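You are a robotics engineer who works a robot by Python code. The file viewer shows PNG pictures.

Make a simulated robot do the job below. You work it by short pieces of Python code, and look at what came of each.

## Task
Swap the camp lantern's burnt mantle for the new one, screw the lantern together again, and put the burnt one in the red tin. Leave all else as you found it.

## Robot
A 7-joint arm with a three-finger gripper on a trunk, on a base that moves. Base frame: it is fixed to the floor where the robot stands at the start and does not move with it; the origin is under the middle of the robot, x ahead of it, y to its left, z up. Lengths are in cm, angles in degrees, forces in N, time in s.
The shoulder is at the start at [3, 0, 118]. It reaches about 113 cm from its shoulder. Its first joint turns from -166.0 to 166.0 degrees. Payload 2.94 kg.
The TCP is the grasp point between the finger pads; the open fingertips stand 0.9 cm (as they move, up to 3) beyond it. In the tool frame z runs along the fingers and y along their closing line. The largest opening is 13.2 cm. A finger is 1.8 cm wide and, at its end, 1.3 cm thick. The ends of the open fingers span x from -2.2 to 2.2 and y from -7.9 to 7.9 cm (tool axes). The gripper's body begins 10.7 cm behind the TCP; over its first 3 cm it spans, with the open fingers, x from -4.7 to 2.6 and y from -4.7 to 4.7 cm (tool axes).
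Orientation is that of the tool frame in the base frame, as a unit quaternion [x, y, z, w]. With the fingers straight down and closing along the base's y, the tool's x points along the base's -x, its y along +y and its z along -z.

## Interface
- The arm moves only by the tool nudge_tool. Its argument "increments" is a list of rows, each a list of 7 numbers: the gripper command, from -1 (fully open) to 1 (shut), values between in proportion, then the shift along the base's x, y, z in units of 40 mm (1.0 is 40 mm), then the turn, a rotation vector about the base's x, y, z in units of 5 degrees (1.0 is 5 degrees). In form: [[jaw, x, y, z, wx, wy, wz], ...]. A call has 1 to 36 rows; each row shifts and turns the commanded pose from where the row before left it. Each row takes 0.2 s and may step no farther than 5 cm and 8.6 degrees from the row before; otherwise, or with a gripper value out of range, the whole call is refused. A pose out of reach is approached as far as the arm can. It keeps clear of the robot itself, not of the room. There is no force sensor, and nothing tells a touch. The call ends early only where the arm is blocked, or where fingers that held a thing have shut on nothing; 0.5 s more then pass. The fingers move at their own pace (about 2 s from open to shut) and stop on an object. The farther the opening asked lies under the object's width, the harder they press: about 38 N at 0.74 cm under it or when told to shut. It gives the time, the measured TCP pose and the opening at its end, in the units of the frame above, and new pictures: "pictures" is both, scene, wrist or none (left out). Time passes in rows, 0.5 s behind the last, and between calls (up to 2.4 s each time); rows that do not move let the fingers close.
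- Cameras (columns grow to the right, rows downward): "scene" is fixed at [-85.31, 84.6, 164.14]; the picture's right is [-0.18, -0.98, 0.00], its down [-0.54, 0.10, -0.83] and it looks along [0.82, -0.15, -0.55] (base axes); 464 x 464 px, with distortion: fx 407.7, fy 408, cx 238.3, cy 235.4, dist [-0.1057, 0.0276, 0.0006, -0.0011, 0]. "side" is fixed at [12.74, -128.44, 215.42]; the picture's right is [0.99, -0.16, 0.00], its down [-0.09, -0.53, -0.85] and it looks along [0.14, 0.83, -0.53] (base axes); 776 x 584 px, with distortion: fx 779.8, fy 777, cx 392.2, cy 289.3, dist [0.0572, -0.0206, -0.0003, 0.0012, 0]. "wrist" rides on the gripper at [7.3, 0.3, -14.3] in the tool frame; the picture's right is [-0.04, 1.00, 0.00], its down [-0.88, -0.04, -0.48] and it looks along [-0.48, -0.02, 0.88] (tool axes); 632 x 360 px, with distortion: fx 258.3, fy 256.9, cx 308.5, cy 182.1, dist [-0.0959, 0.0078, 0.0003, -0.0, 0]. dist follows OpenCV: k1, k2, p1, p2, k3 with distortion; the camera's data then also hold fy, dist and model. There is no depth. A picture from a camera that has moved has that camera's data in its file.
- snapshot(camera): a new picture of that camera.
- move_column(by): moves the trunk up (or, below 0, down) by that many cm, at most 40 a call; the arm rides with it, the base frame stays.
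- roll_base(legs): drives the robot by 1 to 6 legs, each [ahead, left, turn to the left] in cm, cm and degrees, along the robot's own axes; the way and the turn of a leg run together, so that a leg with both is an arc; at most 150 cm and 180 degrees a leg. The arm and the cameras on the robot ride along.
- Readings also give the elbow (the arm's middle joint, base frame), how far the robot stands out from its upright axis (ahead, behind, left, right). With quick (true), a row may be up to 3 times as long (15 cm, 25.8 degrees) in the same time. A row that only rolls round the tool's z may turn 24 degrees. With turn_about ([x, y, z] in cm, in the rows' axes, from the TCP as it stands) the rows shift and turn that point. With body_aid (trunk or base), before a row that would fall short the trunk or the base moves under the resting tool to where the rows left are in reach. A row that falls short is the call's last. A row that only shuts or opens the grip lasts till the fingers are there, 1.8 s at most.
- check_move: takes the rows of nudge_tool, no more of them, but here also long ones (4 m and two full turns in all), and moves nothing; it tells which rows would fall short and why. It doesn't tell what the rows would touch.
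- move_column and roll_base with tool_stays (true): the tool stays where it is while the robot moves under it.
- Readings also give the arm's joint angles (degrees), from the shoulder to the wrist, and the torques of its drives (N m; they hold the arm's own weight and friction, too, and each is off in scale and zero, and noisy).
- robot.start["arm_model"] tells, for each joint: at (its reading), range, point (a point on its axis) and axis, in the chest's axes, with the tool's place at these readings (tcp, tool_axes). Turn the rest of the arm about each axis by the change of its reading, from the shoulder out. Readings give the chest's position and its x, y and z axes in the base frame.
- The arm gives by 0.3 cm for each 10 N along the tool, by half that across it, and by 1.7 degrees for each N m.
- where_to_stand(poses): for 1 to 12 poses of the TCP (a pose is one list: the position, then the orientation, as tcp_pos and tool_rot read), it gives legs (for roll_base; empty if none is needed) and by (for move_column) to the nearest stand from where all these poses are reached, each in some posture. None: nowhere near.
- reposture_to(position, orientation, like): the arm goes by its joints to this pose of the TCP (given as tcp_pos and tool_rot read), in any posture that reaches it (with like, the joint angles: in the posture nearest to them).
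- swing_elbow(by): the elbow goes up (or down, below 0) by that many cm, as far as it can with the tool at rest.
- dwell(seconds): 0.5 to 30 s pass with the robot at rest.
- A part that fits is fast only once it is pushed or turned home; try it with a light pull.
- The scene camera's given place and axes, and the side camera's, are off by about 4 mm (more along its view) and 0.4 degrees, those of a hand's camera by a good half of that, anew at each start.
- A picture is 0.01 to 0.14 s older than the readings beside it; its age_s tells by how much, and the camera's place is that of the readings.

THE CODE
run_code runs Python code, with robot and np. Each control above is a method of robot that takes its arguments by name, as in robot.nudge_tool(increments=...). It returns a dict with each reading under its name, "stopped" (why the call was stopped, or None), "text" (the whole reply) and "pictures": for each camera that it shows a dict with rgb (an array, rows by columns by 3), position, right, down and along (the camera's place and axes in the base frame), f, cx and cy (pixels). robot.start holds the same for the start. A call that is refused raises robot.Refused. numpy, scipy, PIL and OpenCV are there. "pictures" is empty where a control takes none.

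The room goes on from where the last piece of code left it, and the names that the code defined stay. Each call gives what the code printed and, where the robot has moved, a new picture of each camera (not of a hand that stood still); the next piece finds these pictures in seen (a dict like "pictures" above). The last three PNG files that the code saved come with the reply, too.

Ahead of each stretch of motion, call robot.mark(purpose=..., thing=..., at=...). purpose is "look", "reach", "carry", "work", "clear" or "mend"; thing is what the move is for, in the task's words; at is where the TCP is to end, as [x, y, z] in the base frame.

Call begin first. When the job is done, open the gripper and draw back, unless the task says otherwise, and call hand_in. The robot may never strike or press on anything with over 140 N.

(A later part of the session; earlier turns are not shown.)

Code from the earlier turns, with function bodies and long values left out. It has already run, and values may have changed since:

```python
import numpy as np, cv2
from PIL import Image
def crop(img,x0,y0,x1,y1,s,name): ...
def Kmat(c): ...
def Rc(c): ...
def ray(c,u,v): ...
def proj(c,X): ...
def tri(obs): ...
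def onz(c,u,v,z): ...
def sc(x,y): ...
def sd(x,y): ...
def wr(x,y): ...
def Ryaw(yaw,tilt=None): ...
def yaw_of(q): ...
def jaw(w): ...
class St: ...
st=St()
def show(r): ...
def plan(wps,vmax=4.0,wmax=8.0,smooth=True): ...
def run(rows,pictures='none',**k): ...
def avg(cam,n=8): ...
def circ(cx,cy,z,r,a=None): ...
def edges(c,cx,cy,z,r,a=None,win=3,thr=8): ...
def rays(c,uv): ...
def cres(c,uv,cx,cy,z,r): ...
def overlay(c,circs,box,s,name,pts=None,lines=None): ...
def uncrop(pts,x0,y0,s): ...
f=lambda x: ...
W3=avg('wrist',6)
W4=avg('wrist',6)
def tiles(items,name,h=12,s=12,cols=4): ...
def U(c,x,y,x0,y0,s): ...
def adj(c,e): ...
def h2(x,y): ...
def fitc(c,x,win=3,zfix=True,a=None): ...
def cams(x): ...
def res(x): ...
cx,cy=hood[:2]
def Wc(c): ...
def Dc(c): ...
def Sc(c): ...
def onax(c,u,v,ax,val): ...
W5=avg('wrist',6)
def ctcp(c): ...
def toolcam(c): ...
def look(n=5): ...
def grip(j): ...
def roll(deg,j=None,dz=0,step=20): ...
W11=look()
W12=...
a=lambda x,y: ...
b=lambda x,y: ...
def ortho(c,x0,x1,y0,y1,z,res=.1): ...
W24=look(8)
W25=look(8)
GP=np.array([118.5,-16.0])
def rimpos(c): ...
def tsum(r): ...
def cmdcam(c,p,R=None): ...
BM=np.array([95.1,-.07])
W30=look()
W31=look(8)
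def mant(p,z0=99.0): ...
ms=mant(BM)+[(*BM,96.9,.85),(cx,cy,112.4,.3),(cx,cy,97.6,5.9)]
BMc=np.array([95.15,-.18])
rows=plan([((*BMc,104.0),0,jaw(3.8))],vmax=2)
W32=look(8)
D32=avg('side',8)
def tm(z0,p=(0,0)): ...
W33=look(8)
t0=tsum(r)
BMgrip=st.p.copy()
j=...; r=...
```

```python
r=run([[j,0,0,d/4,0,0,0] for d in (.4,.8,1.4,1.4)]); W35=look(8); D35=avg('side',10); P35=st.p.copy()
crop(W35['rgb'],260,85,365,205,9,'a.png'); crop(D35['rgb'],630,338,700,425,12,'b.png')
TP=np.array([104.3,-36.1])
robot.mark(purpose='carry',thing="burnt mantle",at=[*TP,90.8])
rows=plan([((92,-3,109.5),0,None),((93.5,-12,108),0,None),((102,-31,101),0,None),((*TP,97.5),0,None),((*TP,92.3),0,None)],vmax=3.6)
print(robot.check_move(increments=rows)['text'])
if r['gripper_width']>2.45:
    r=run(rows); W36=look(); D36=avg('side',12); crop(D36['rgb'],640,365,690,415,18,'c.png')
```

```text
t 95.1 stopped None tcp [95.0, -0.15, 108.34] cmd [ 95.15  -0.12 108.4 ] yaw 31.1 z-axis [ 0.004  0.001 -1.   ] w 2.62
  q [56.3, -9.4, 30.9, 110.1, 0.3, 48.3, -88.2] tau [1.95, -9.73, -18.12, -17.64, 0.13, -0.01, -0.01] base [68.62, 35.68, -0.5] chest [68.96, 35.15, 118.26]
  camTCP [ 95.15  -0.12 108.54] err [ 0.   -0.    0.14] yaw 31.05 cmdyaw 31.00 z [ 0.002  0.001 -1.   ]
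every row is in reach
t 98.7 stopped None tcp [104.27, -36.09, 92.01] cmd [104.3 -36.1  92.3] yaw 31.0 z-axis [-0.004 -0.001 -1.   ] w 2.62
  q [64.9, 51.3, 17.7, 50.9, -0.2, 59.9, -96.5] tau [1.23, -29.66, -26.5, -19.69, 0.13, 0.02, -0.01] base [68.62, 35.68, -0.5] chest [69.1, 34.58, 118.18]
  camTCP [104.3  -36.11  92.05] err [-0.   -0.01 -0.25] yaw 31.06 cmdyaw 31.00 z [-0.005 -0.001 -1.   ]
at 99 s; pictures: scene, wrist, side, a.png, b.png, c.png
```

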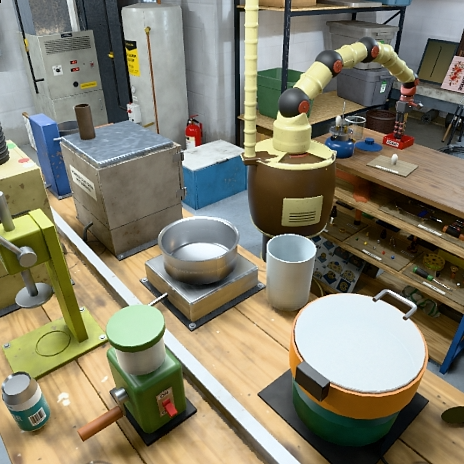

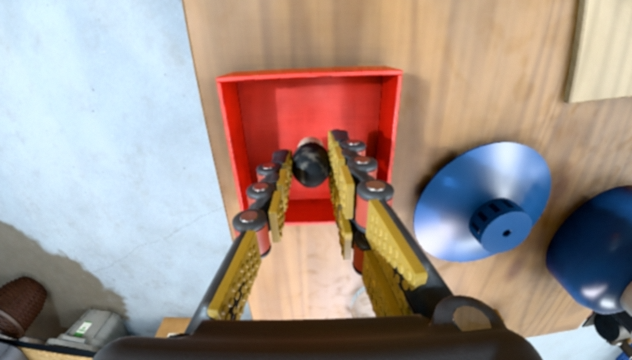

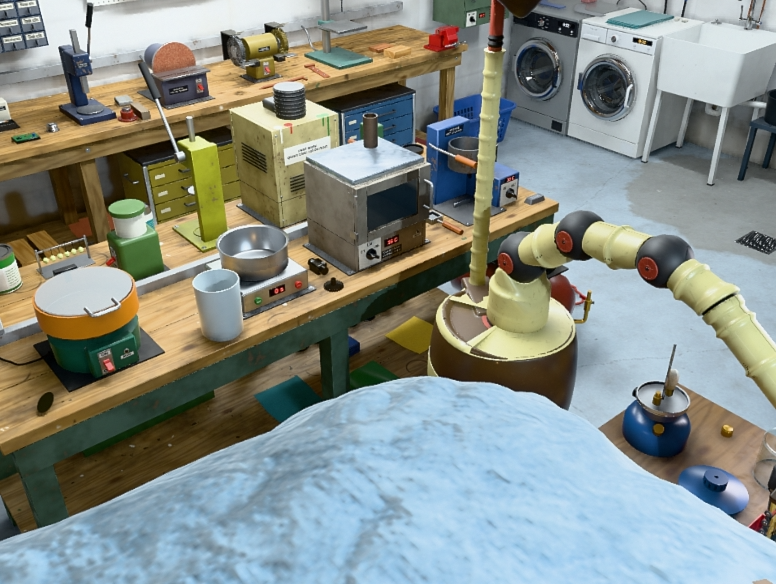

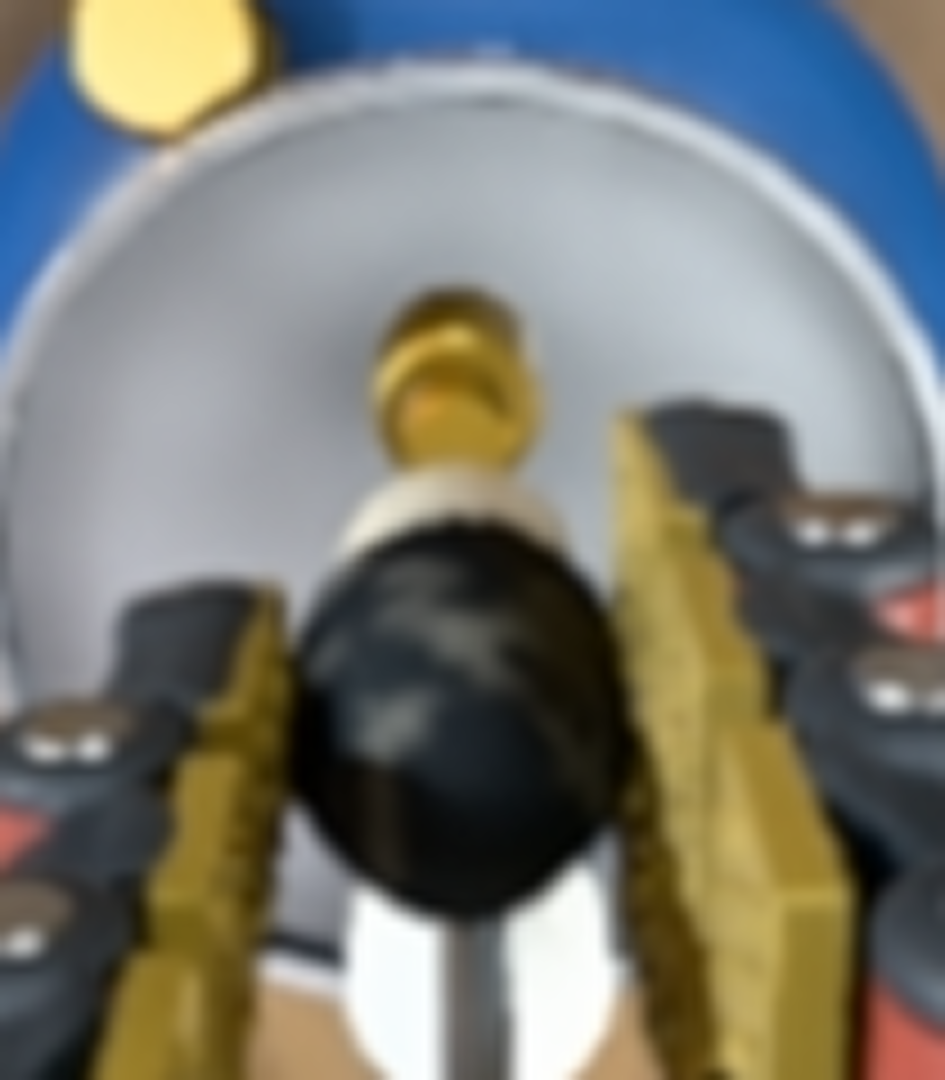

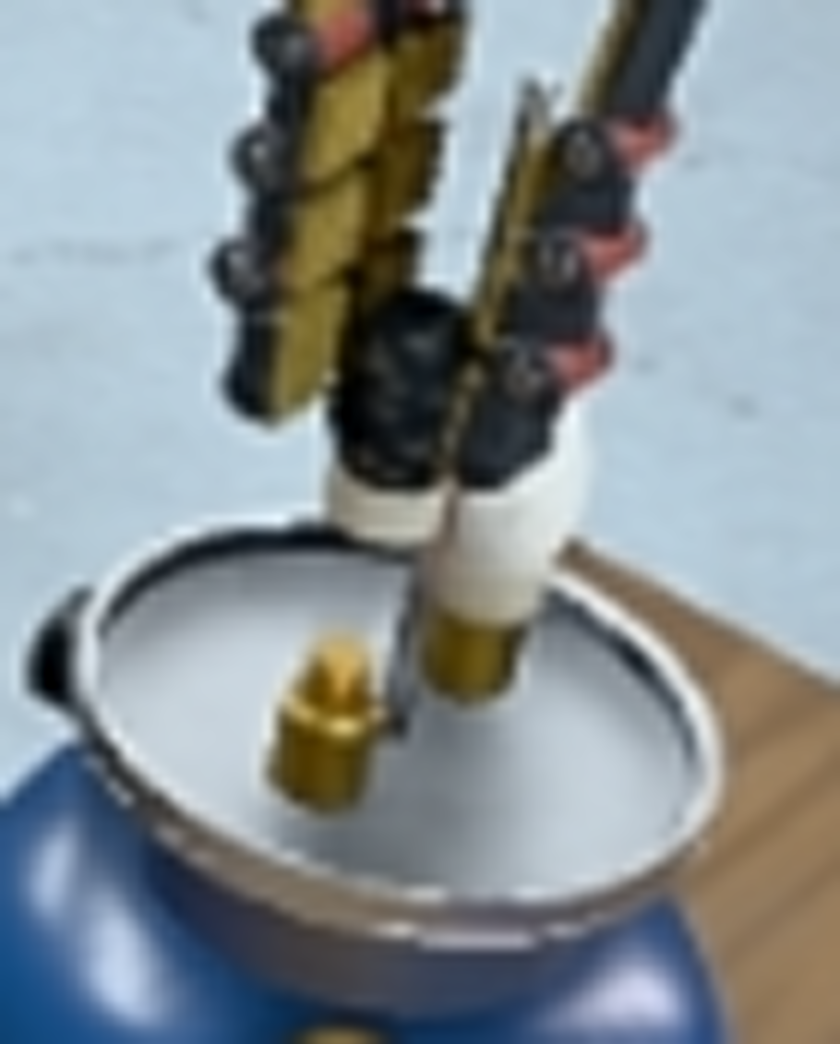

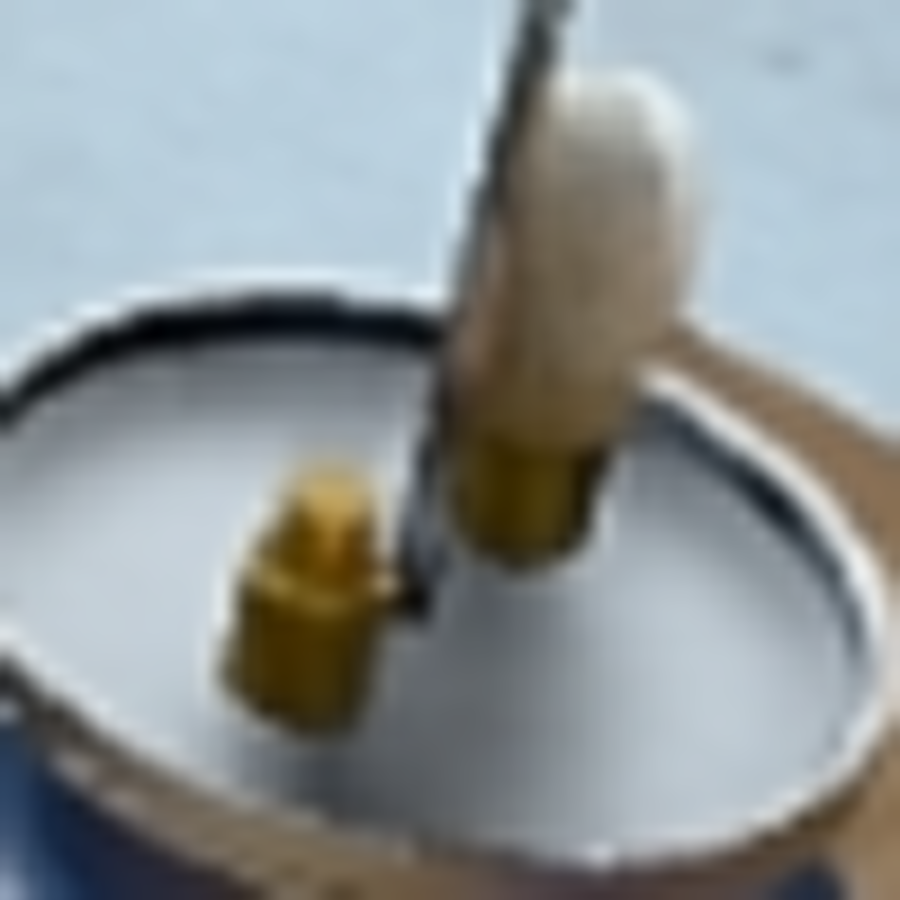

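```python
t0=tsum(r)
r=run([[j,0,0,-d/4,0,0,0] for d in (.8,.5,.2)]); print(tsum(r)-t0)
robot.mark(purpose='clear',thing="burnt mantle",at=[*TP,97])
r=run(grip(jaw(4.6))); W37=look()
def blob(c,u,v,h=22):
    u0,v0=int(u-h),max(int(v-h),0); im=c['rgb'][v0:int(v+h),u0:int(u+h)].astype(float)
    m=(im[...,2]>225).astype(np.uint8); n,l,s,ce=cv2.connectedComponentsWithStats(m); i=1+np.argmax(s[1:,4]); return (Wc(c),ce[i][0]+u0,ce[i][1]+v0)
obs=[blob(W3,351,221),blob(W4,471,100),blob(W5,486,105),blob(W11,148,137),blob(W24,134,146),blob(W25,110,162),blob(W12,487,19)]
print([o[1:] for o in obs]); NM3,e=tri(obs); print(NM3,e)
overlay(Wc(W25),mant(NM3[:2],85.9),(80,130,150,190),14,'a.png')
crop(W37['rgb'],210,55,420,245,5,'b.png')
```

```text
t 99.6 stopped None tcp [104.29, -36.08, 90.58] cmd [104.3 -36.1  90.8] yaw 31.0 z-axis [-0.004 -0.001 -1.   ] w 2.62
  q [64.9, 52.2, 18.0, 50.7, -0.2, 58.8, -96.5] tau [1.3, -30.64, -25.99, -19.07, 0.08, -0.18, 0.01] base [68.62, 35.68, -0.5] chest [69.1, 34.57, 118.18]
0.15000000000000568
t 100.6 stopped None tcp [104.3, -36.08, 90.56] cmd [104.3 -36.1  90.8] yaw 31.1 z-axis [-0.002  0.001 -1.   ] w 4.64
  q [65.0, 52.3, 18.0, 50.7, 0.0, 58.8, -96.6] tau [1.74, -30.18, -26.06, -19.12, 0.21, -0.06, -0.01] base [68.62, 35.68, -0.5] chest [69.09, 34.58, 118.18]
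  camTCP [104.41 -36.02  90.75] err [ 0.11  0.08 -0.05] yaw 31.02 cmdyaw 31.00 z [-0.001  0.001 -1.   ]
[(np.float64(350.2335766423358), np.float64(222.0)), (np.float64(472.1434262948207), np.float64(100.06772908366534)), (np.float64(488.3693379790941), np.float64(105.78397212543554)), (np.float64(146.58174904942965), np.float64(137.893536121673)), (np.float64(132.35048231511254), np.float64(146.84244372990355)), (np.float64(107.91176470588235), np.float64(162.80769230769232)), (np.float64(490.02597402597405), np.float64(18.823376623376625))]
[ 77.53 -19.45  88.82] [0.1, 0.11, 0.08, 0.06, 0.02, 0.05, 0.24]
at 101 s; pictures: scene, wrist, side, a.png, b.png
```

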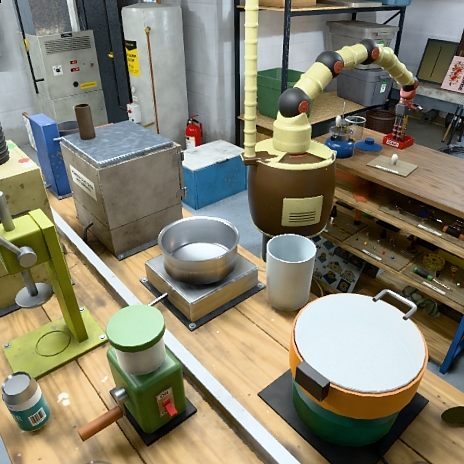

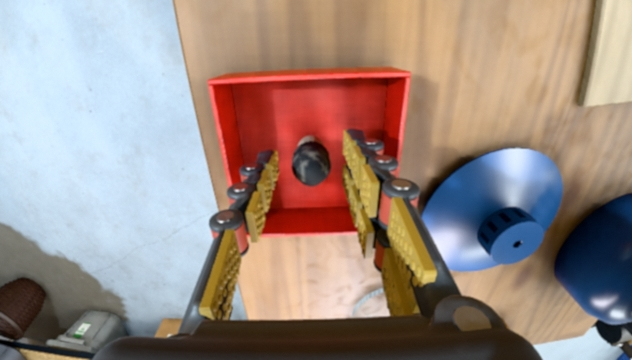

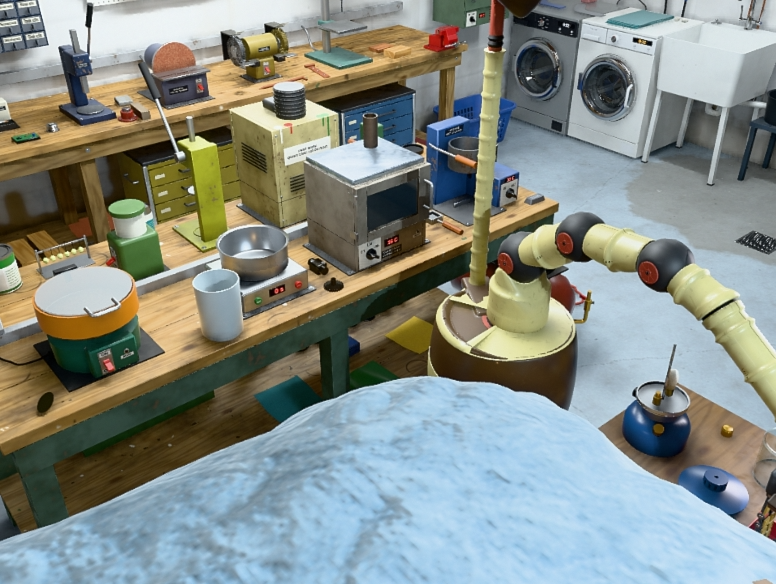

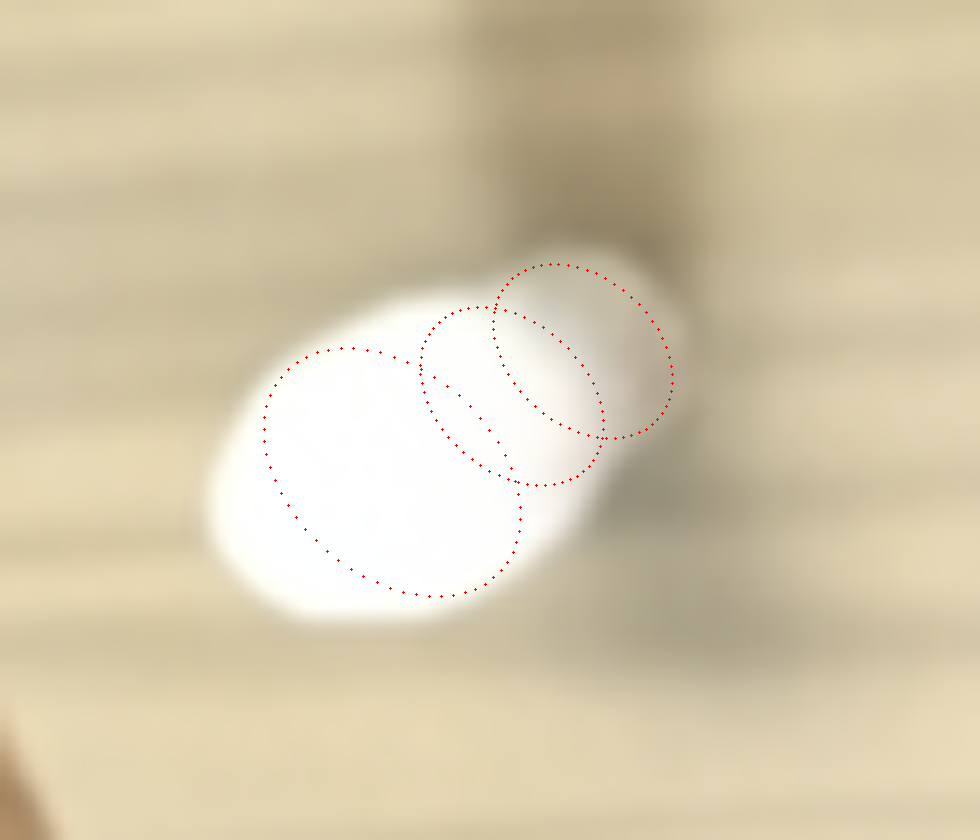

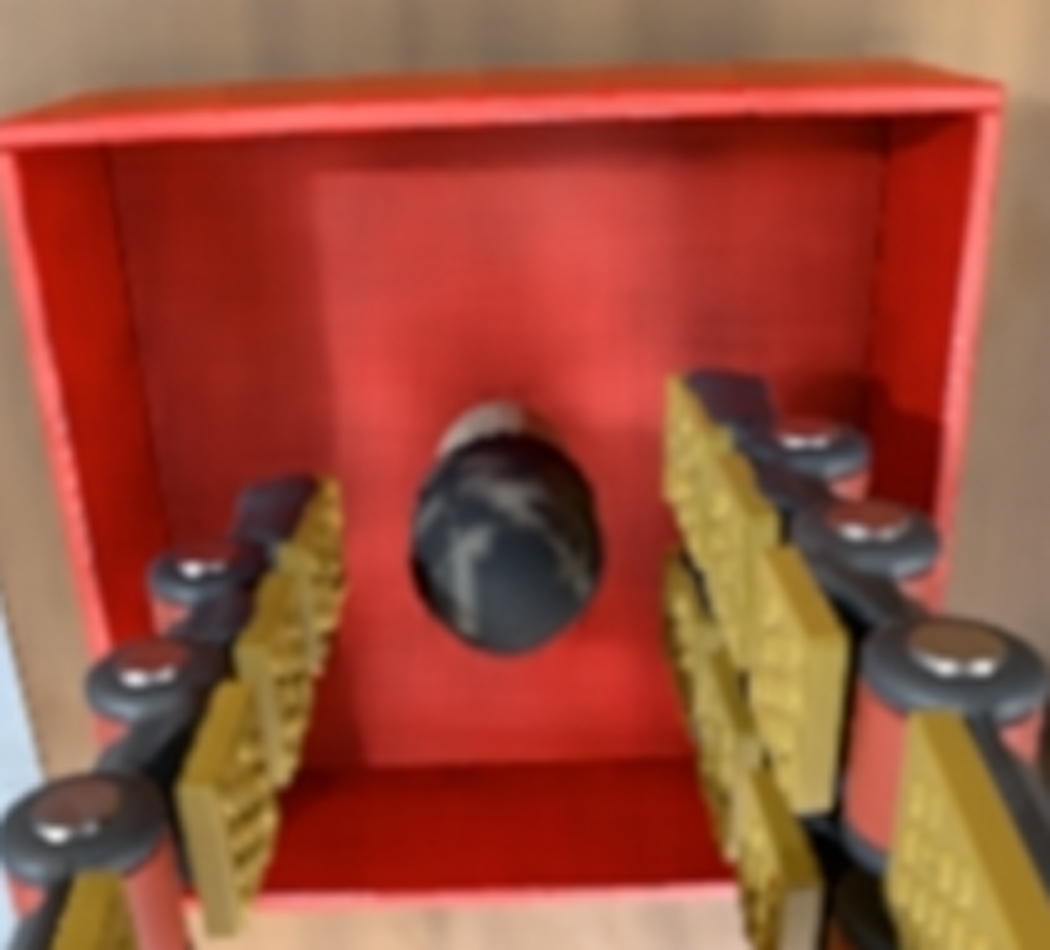

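```python
NM=np.array([77.6,-19.5])
robot.mark(purpose='reach',thing="new mantle",at=[*NM,91])
rows=plan([((*TP,96),0,None),((100,-33.5,99.5),0,None),((82,-22,99.5),0,None),((*NM,97.5),0,None),((*NM,95.5),0,None)],vmax=3.8)
r=run(rows); W38=look(8)
T=toolcam(W38); overlay(T,tm(9.5),(260,85,365,185),10,'a.png')
```

```text
t 103.6 stopped None tcp [77.69, -19.45, 95.46] cmd [ 77.6 -19.5  95.5] yaw 31.1 z-axis [ 0.  0. -1.] w 4.64
  q [83.4, 14.3, 34.4, 91.7, 0.0, 39.5, -115.1] tau [1.26, -18.52, -21.8, -16.1, 0.07, 0.0, 0.0] base [68.62, 35.68, -0.5] chest [69.06, 34.9, 118.25]
  camTCP [ 77.6  -19.51  95.57] err [-0.   -0.01  0.07] yaw 31.01 cmdyaw 31.00 z [-0.002  0.    -1.   ]
at 104 s; pictures: scene, wrist, side, a.png
```

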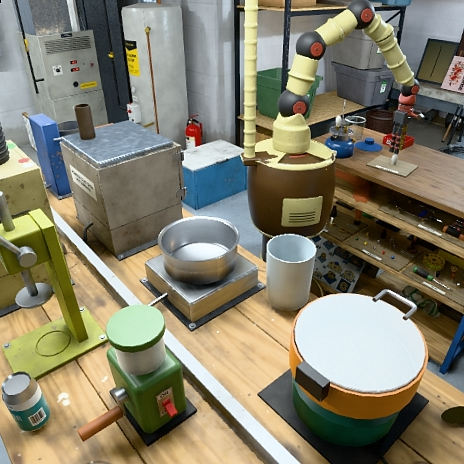

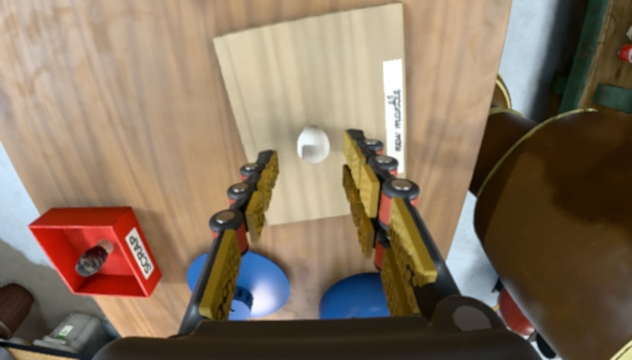

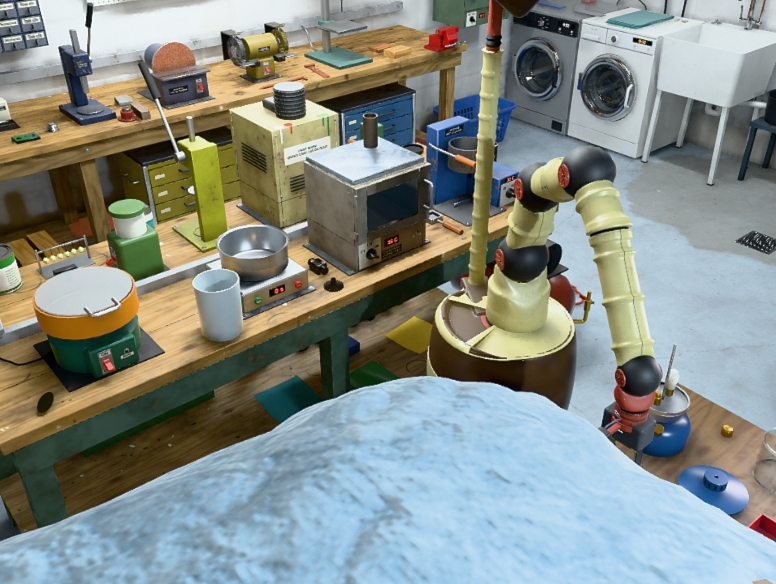

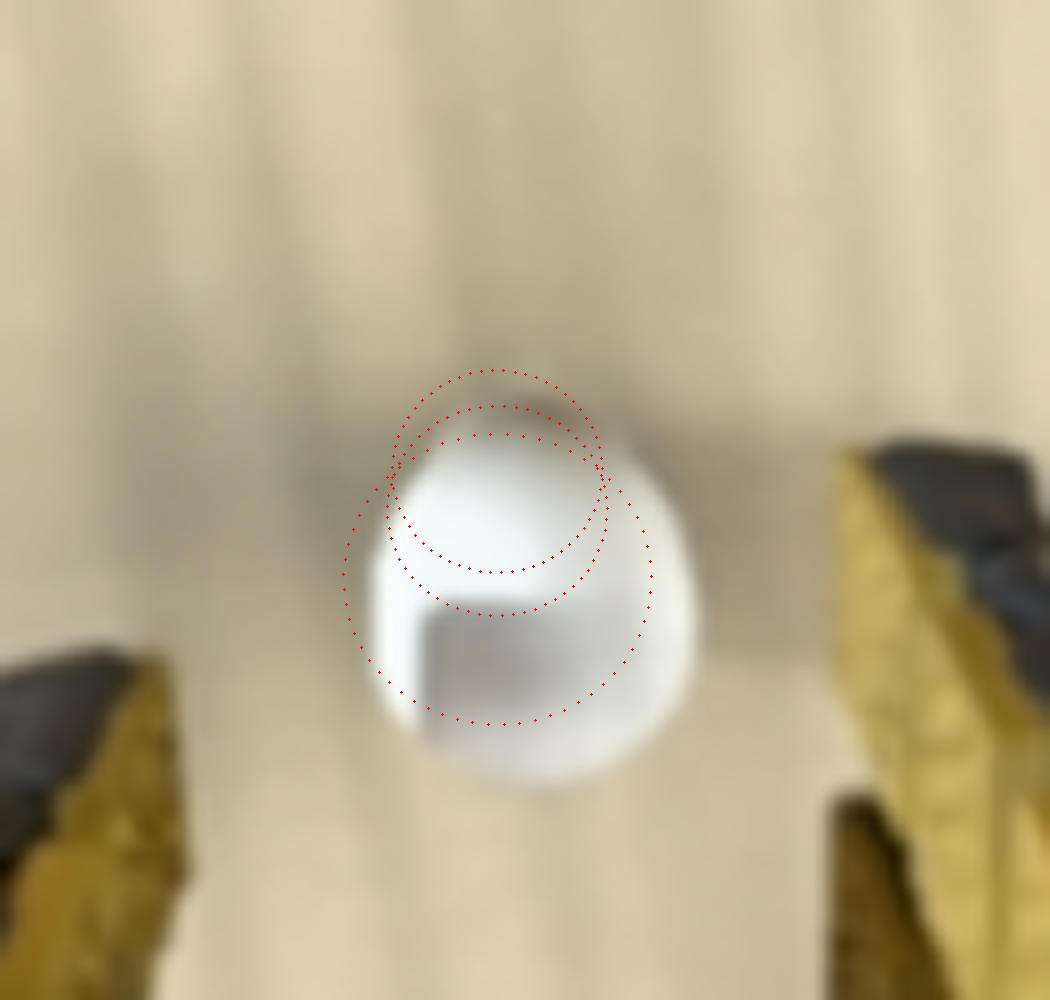

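```python
NM=NM+[.08,.31]
r=run(plan([((*NM,90.95),0,jaw(3.8))],vmax=2)); W39=look(8)
T=toolcam(W39); overlay(T,tm(5.0),(260,105,365,205),10,'a.png')
c=cv2.resize(np.ascontiguousarray(W39['rgb'][120:200,275:345]),None,fx=12,fy=12,interpolation=cv2.INTER_CUBIC).astype(float)
Image.fromarray(np.clip((c-120)*2,0,255).astype(np.uint8)).save('b.png')
```

```text
t 104.9 stopped None tcp [77.41, -19.19, 90.84] cmd [ 77.68 -19.19  90.95] yaw 31.1 z-axis [-0.004  0.005 -1.   ] w 3.83
  q [83.4, 17.7, 36.5, 90.8, -0.3, 35.1, -114.8] tau [1.62, -20.21, -21.34, -14.75, 0.12, -0.15, 0.04] base [68.62, 35.68, -0.5] chest [69.05, 34.87, 118.25]
  camTCP [ 77.62 -19.05  91.  ] err [-0.06  0.14  0.05] yaw 31.04 cmdyaw 31.00 z [-0.003  0.007 -1.   ]
at 105 s; pictures: scene, wrist, side, a.png, b.png
```

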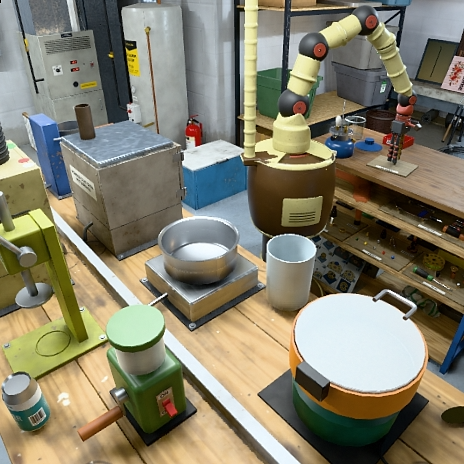

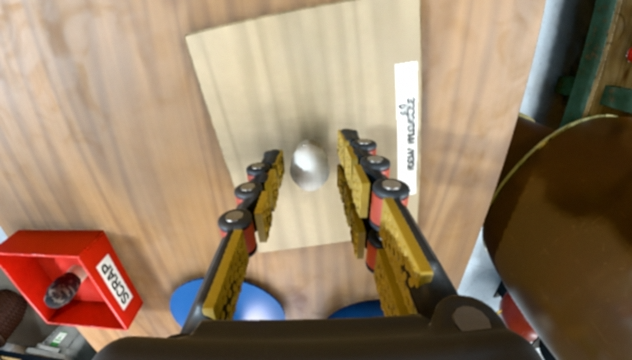

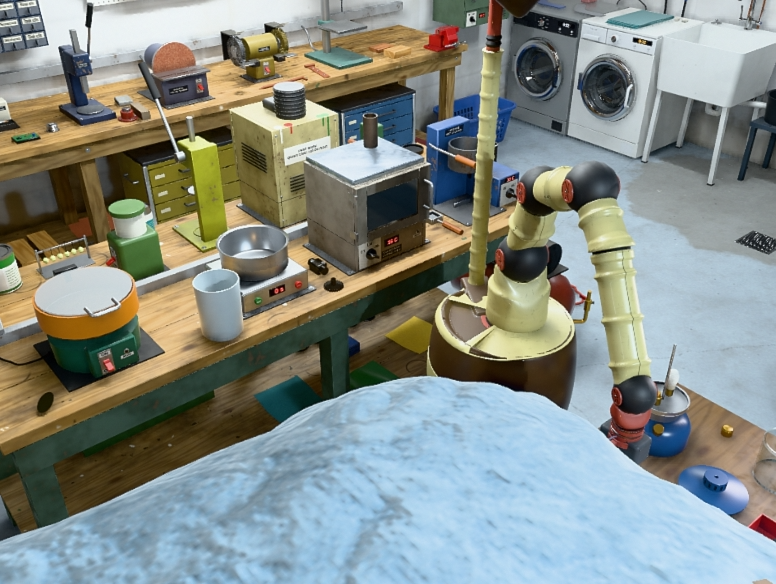

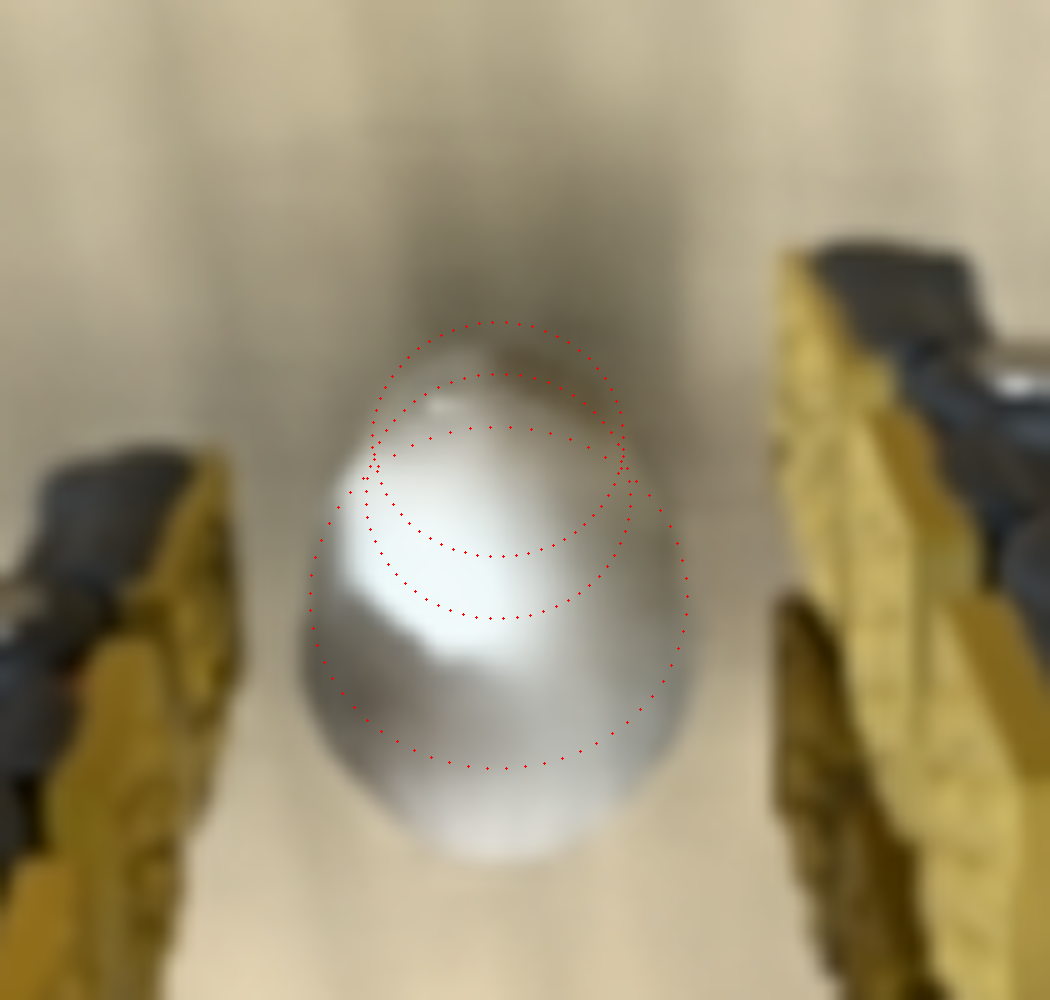

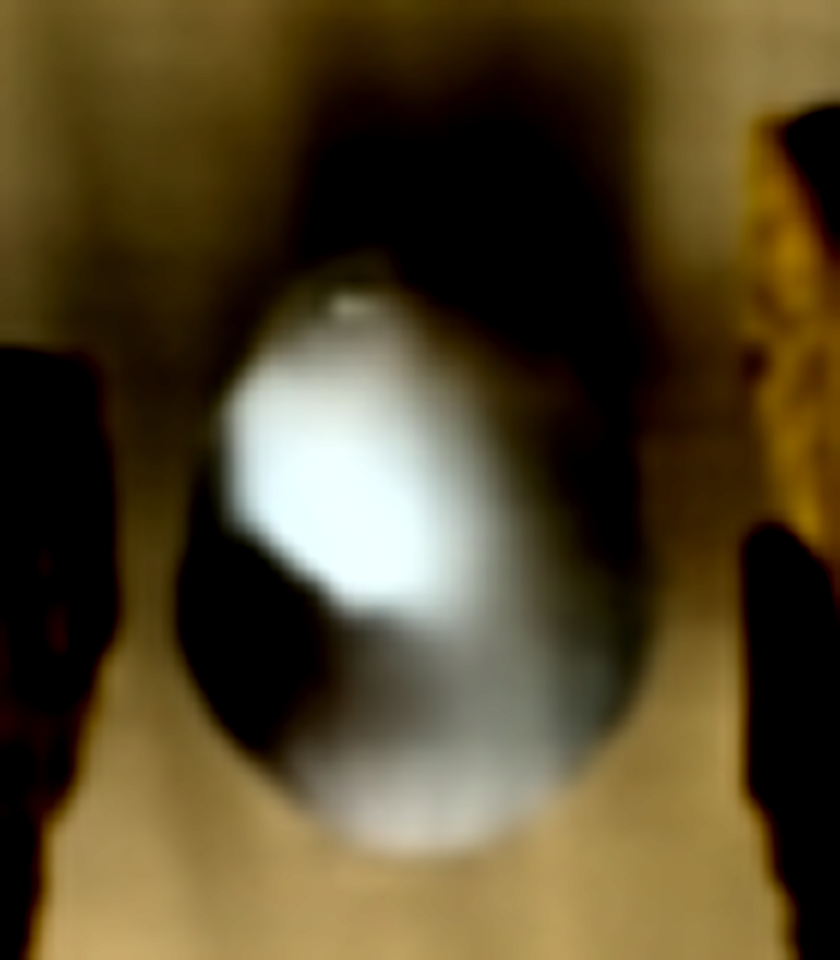

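```python
r=run([[jaw(3.4),.18/4,.03/4,0,0,0,0]]+grip(jaw(2.36))); W40=look(8); j=st.j
overlay(toolcam(W40),tm(5.0),(260,105,365,205),10,'a.png')
robot.mark(purpose='carry',thing="new mantle",at=BMgrip.tolist())
if r['gripper_width']>2.5:
    r=run([[j,0,0,d/4,0,0,0] for d in (.4,1,1.6)]); W41=look(8); S41=avg('scene',8)
    overlay(toolcam(W41),tm(5.0),(260,105,365,205),10,'b.png'); crop(S41['rgb'],365,120,425,180,14,'c.png')
```

```text
t 105.8 stopped None tcp [77.64, -19.01, 90.75] cmd [ 77.86 -19.16  90.95] yaw 31.1 z-axis [-0.001  0.002 -1.   ] w 2.6
  q [83.2, 17.4, 36.7, 91.1, -0.1, 34.7, -114.8] tau [1.94, -19.79, -20.76, -14.09, 0.22, -0.11, -0.05] base [68.62, 35.68, -0.5] chest [69.06, 34.87, 118.25]
  camTCP [ 77.8  -19.06  90.9 ] err [-0.06  0.1  -0.05] yaw 31.09 cmdyaw 31.00 z [-0.001  0.002 -1.   ]
t 106.9 stopped None tcp [77.5, -19.06, 93.81] cmd [ 77.86 -19.16  93.95] yaw 31.1 z-axis [-0.002 -0.001 -1.   ] w 2.6
  q [83.2, 15.1, 35.3, 91.8, -0.1, 37.6, -114.8] tau [1.9, -18.73, -21.79, -15.81, 0.23, -0.03, -0.05] base [68.62, 35.68, -0.5] chest [69.05, 34.93, 118.25]
  camTCP [ 77.75 -19.15  93.86] err [-0.11  0.01 -0.09] yaw 30.98 cmdyaw 31.00 z [-0.003  0.002 -1.   ]
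at 107 s; pictures: scene, wrist, side, a.png, b.png, c.png
```

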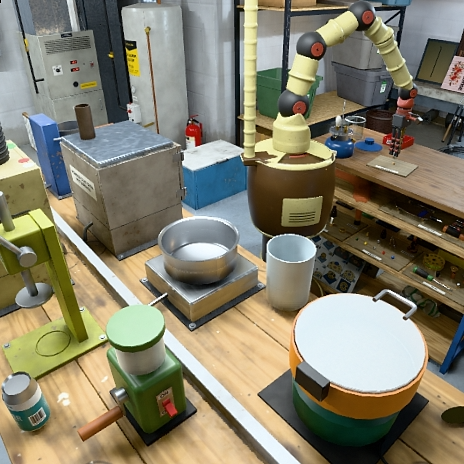

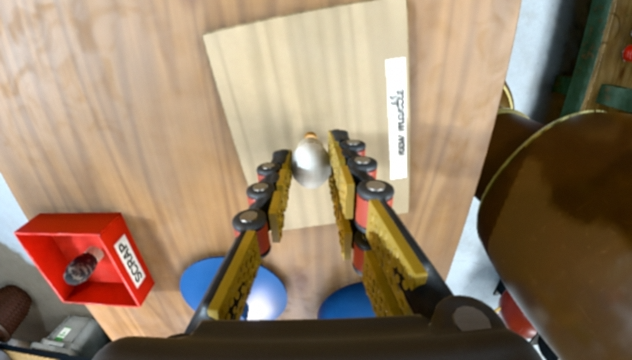

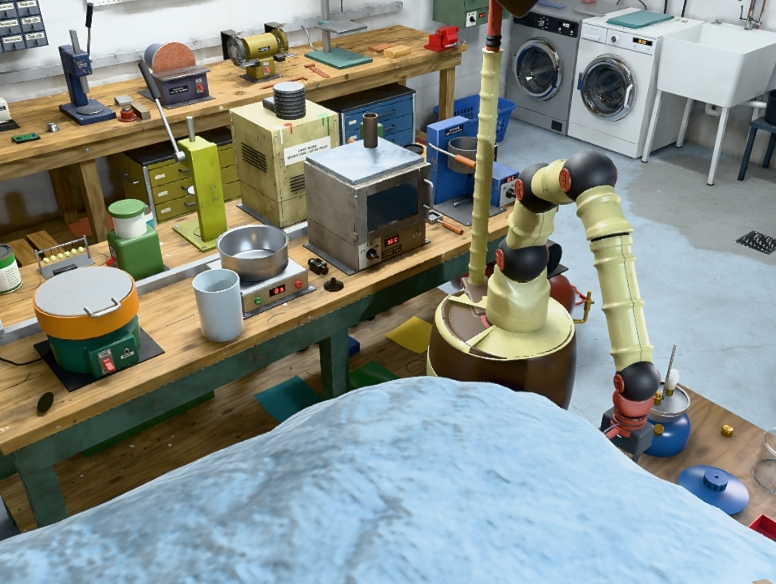

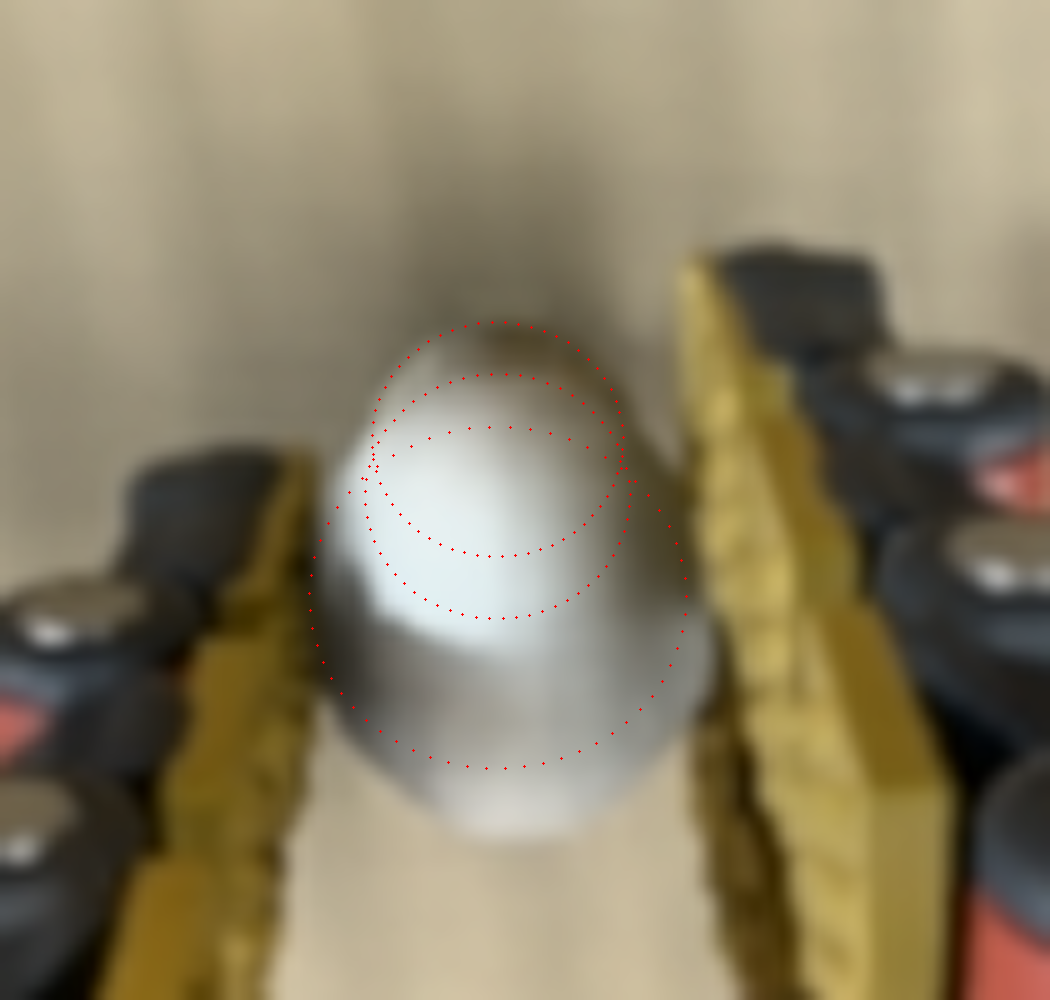

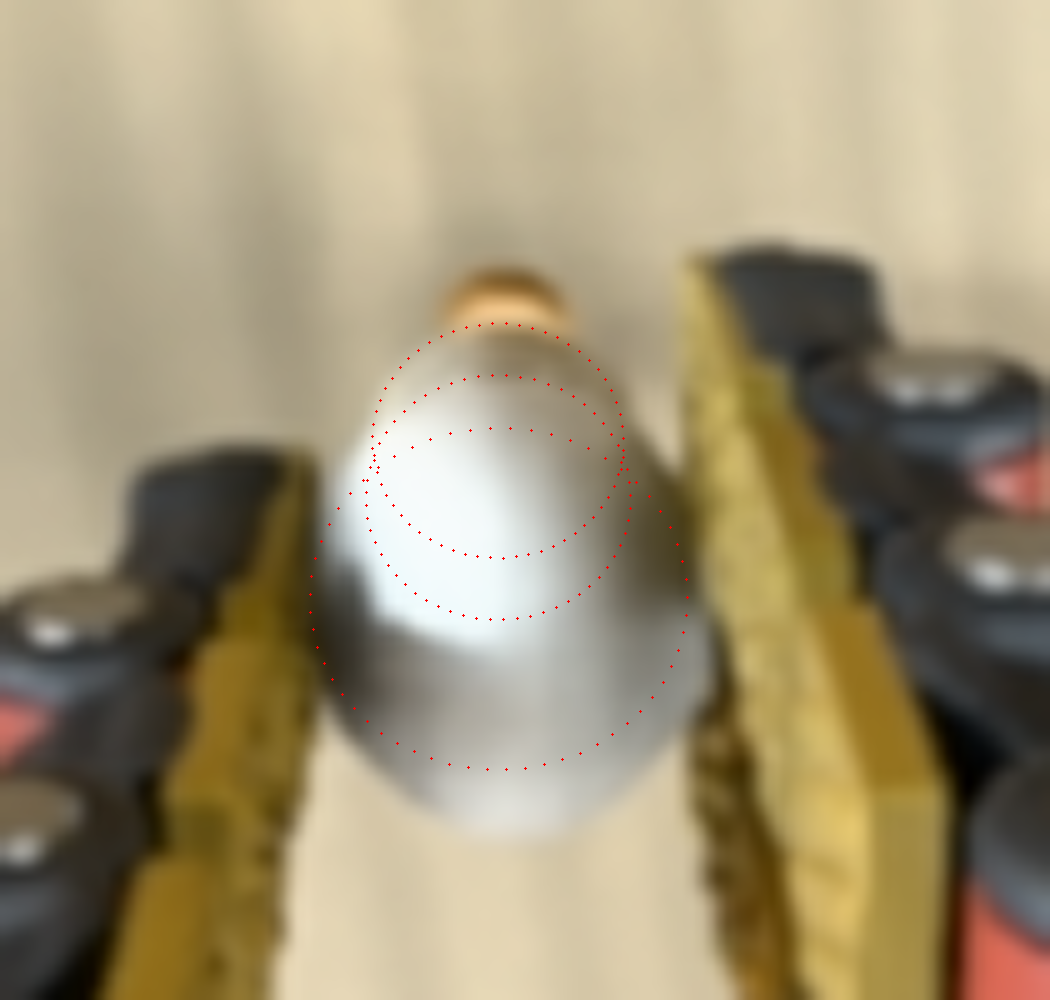

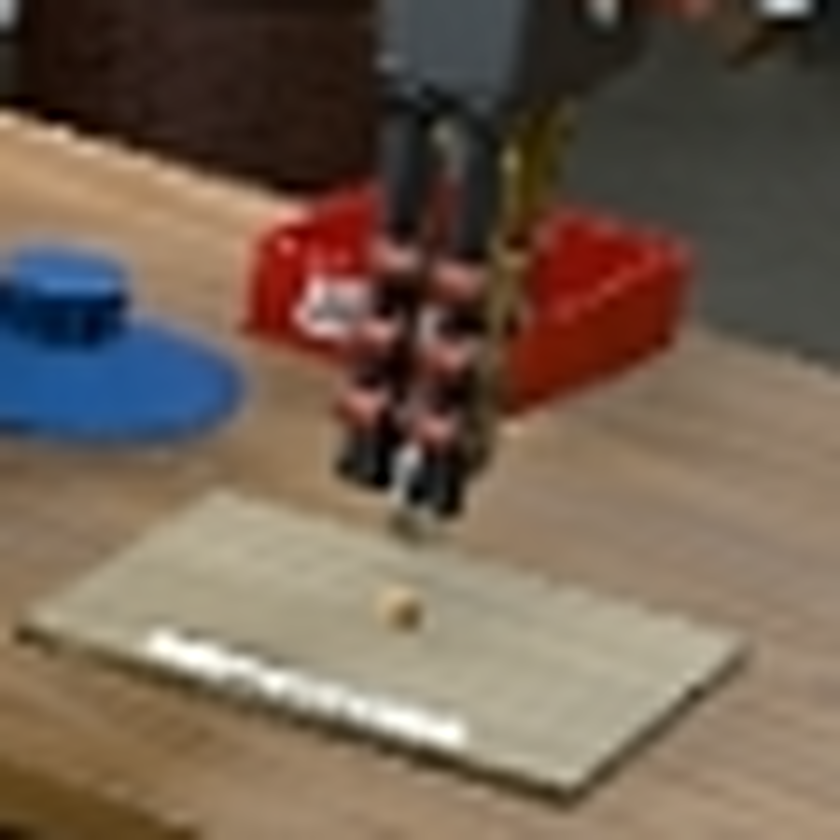

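```python
rows=plan([((78.2,-18.3,101),0,None),((83,-9.5,108),0,None),((88.3,-4.2,109.2),0,None),((93.5,-1.1,109.2),0,None),(P35,0,None)],vmax=3.0)
r=run(rows); W42=look(8); D42=avg('side',10)
def pair(c1,c2,box,s,name):
    x0,y0,x1,y1=box
    ims=[cv2.resize(np.ascontiguousarray(c['rgb'][y0:y1,x0:x1]),None,fx=s,fy=s,interpolation=cv2.INTER_CUBIC) for c in (c1,c2)]
    Image.fromarray(np.hstack(ims)).save(name)
def shift(c1,c2,box,m=4):
    x0,y0,x1,y1=box; s=8
    def g(c):
        a=c['rgb'][y0-m-3:y1+m+3,x0-m-3:x1+m+3].astype(np.float32); a=cv2.resize(a,None,fx=s,fy=s,interpolation=cv2.INTER_CUBIC); a=cv2.GaussianBlur(a,(0,0),4)
        e=np.sqrt((cv2.Sobel(a,-1,1,0)**2+cv2.Sobel(a,-1,0,1)**2).sum(2)); return e[3*s:-3*s,3*s:-3*s]
    A,B=g(c1),g(c2); R=cv2.matchTemplate(B,A[m*s:-m*s,m*s:-m*s],cv2.TM_CCOEFF_NORMED); _,v,_,l=cv2.minMaxLoc(R); return (np.array(l)/s-m),round(v,2)
pair(W35,W42,(275,100,345,200),9,'a.png'); pair(D35,D42,(640,350,690,415),13,'b.png')
print(shift(W35,W42,(296,113,324,133)),shift(W35,W42,(270,85,350,110)))
```

```text
t 110.2 stopped None tcp [95.09, 0.1, 108.35] cmd [ 95.15  -0.12 108.4 ] yaw 31.0 z-axis [-0.002 -0.001 -1.   ] w 2.6
  q [56.0, -9.6, 31.2, 110.1, 0.0, 48.3, -87.5] tau [1.2, -10.5, -18.39, -17.37, 0.28, 0.0, -0.02] base [68.62, 35.68, -0.5] chest [68.99, 35.17, 118.23]
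  camTCP [ 95.13   0.1  108.5 ] err [-0.02  0.22  0.1 ] yaw 31.00 cmdyaw 31.00 z [-0.004  0.001 -1.   ]
(array([-1.375,  0.375]), 0.94) (array([-1.5  ,  0.125]), 0.96)
at 110 s; pictures: scene, wrist, side, a.png, b.png
```

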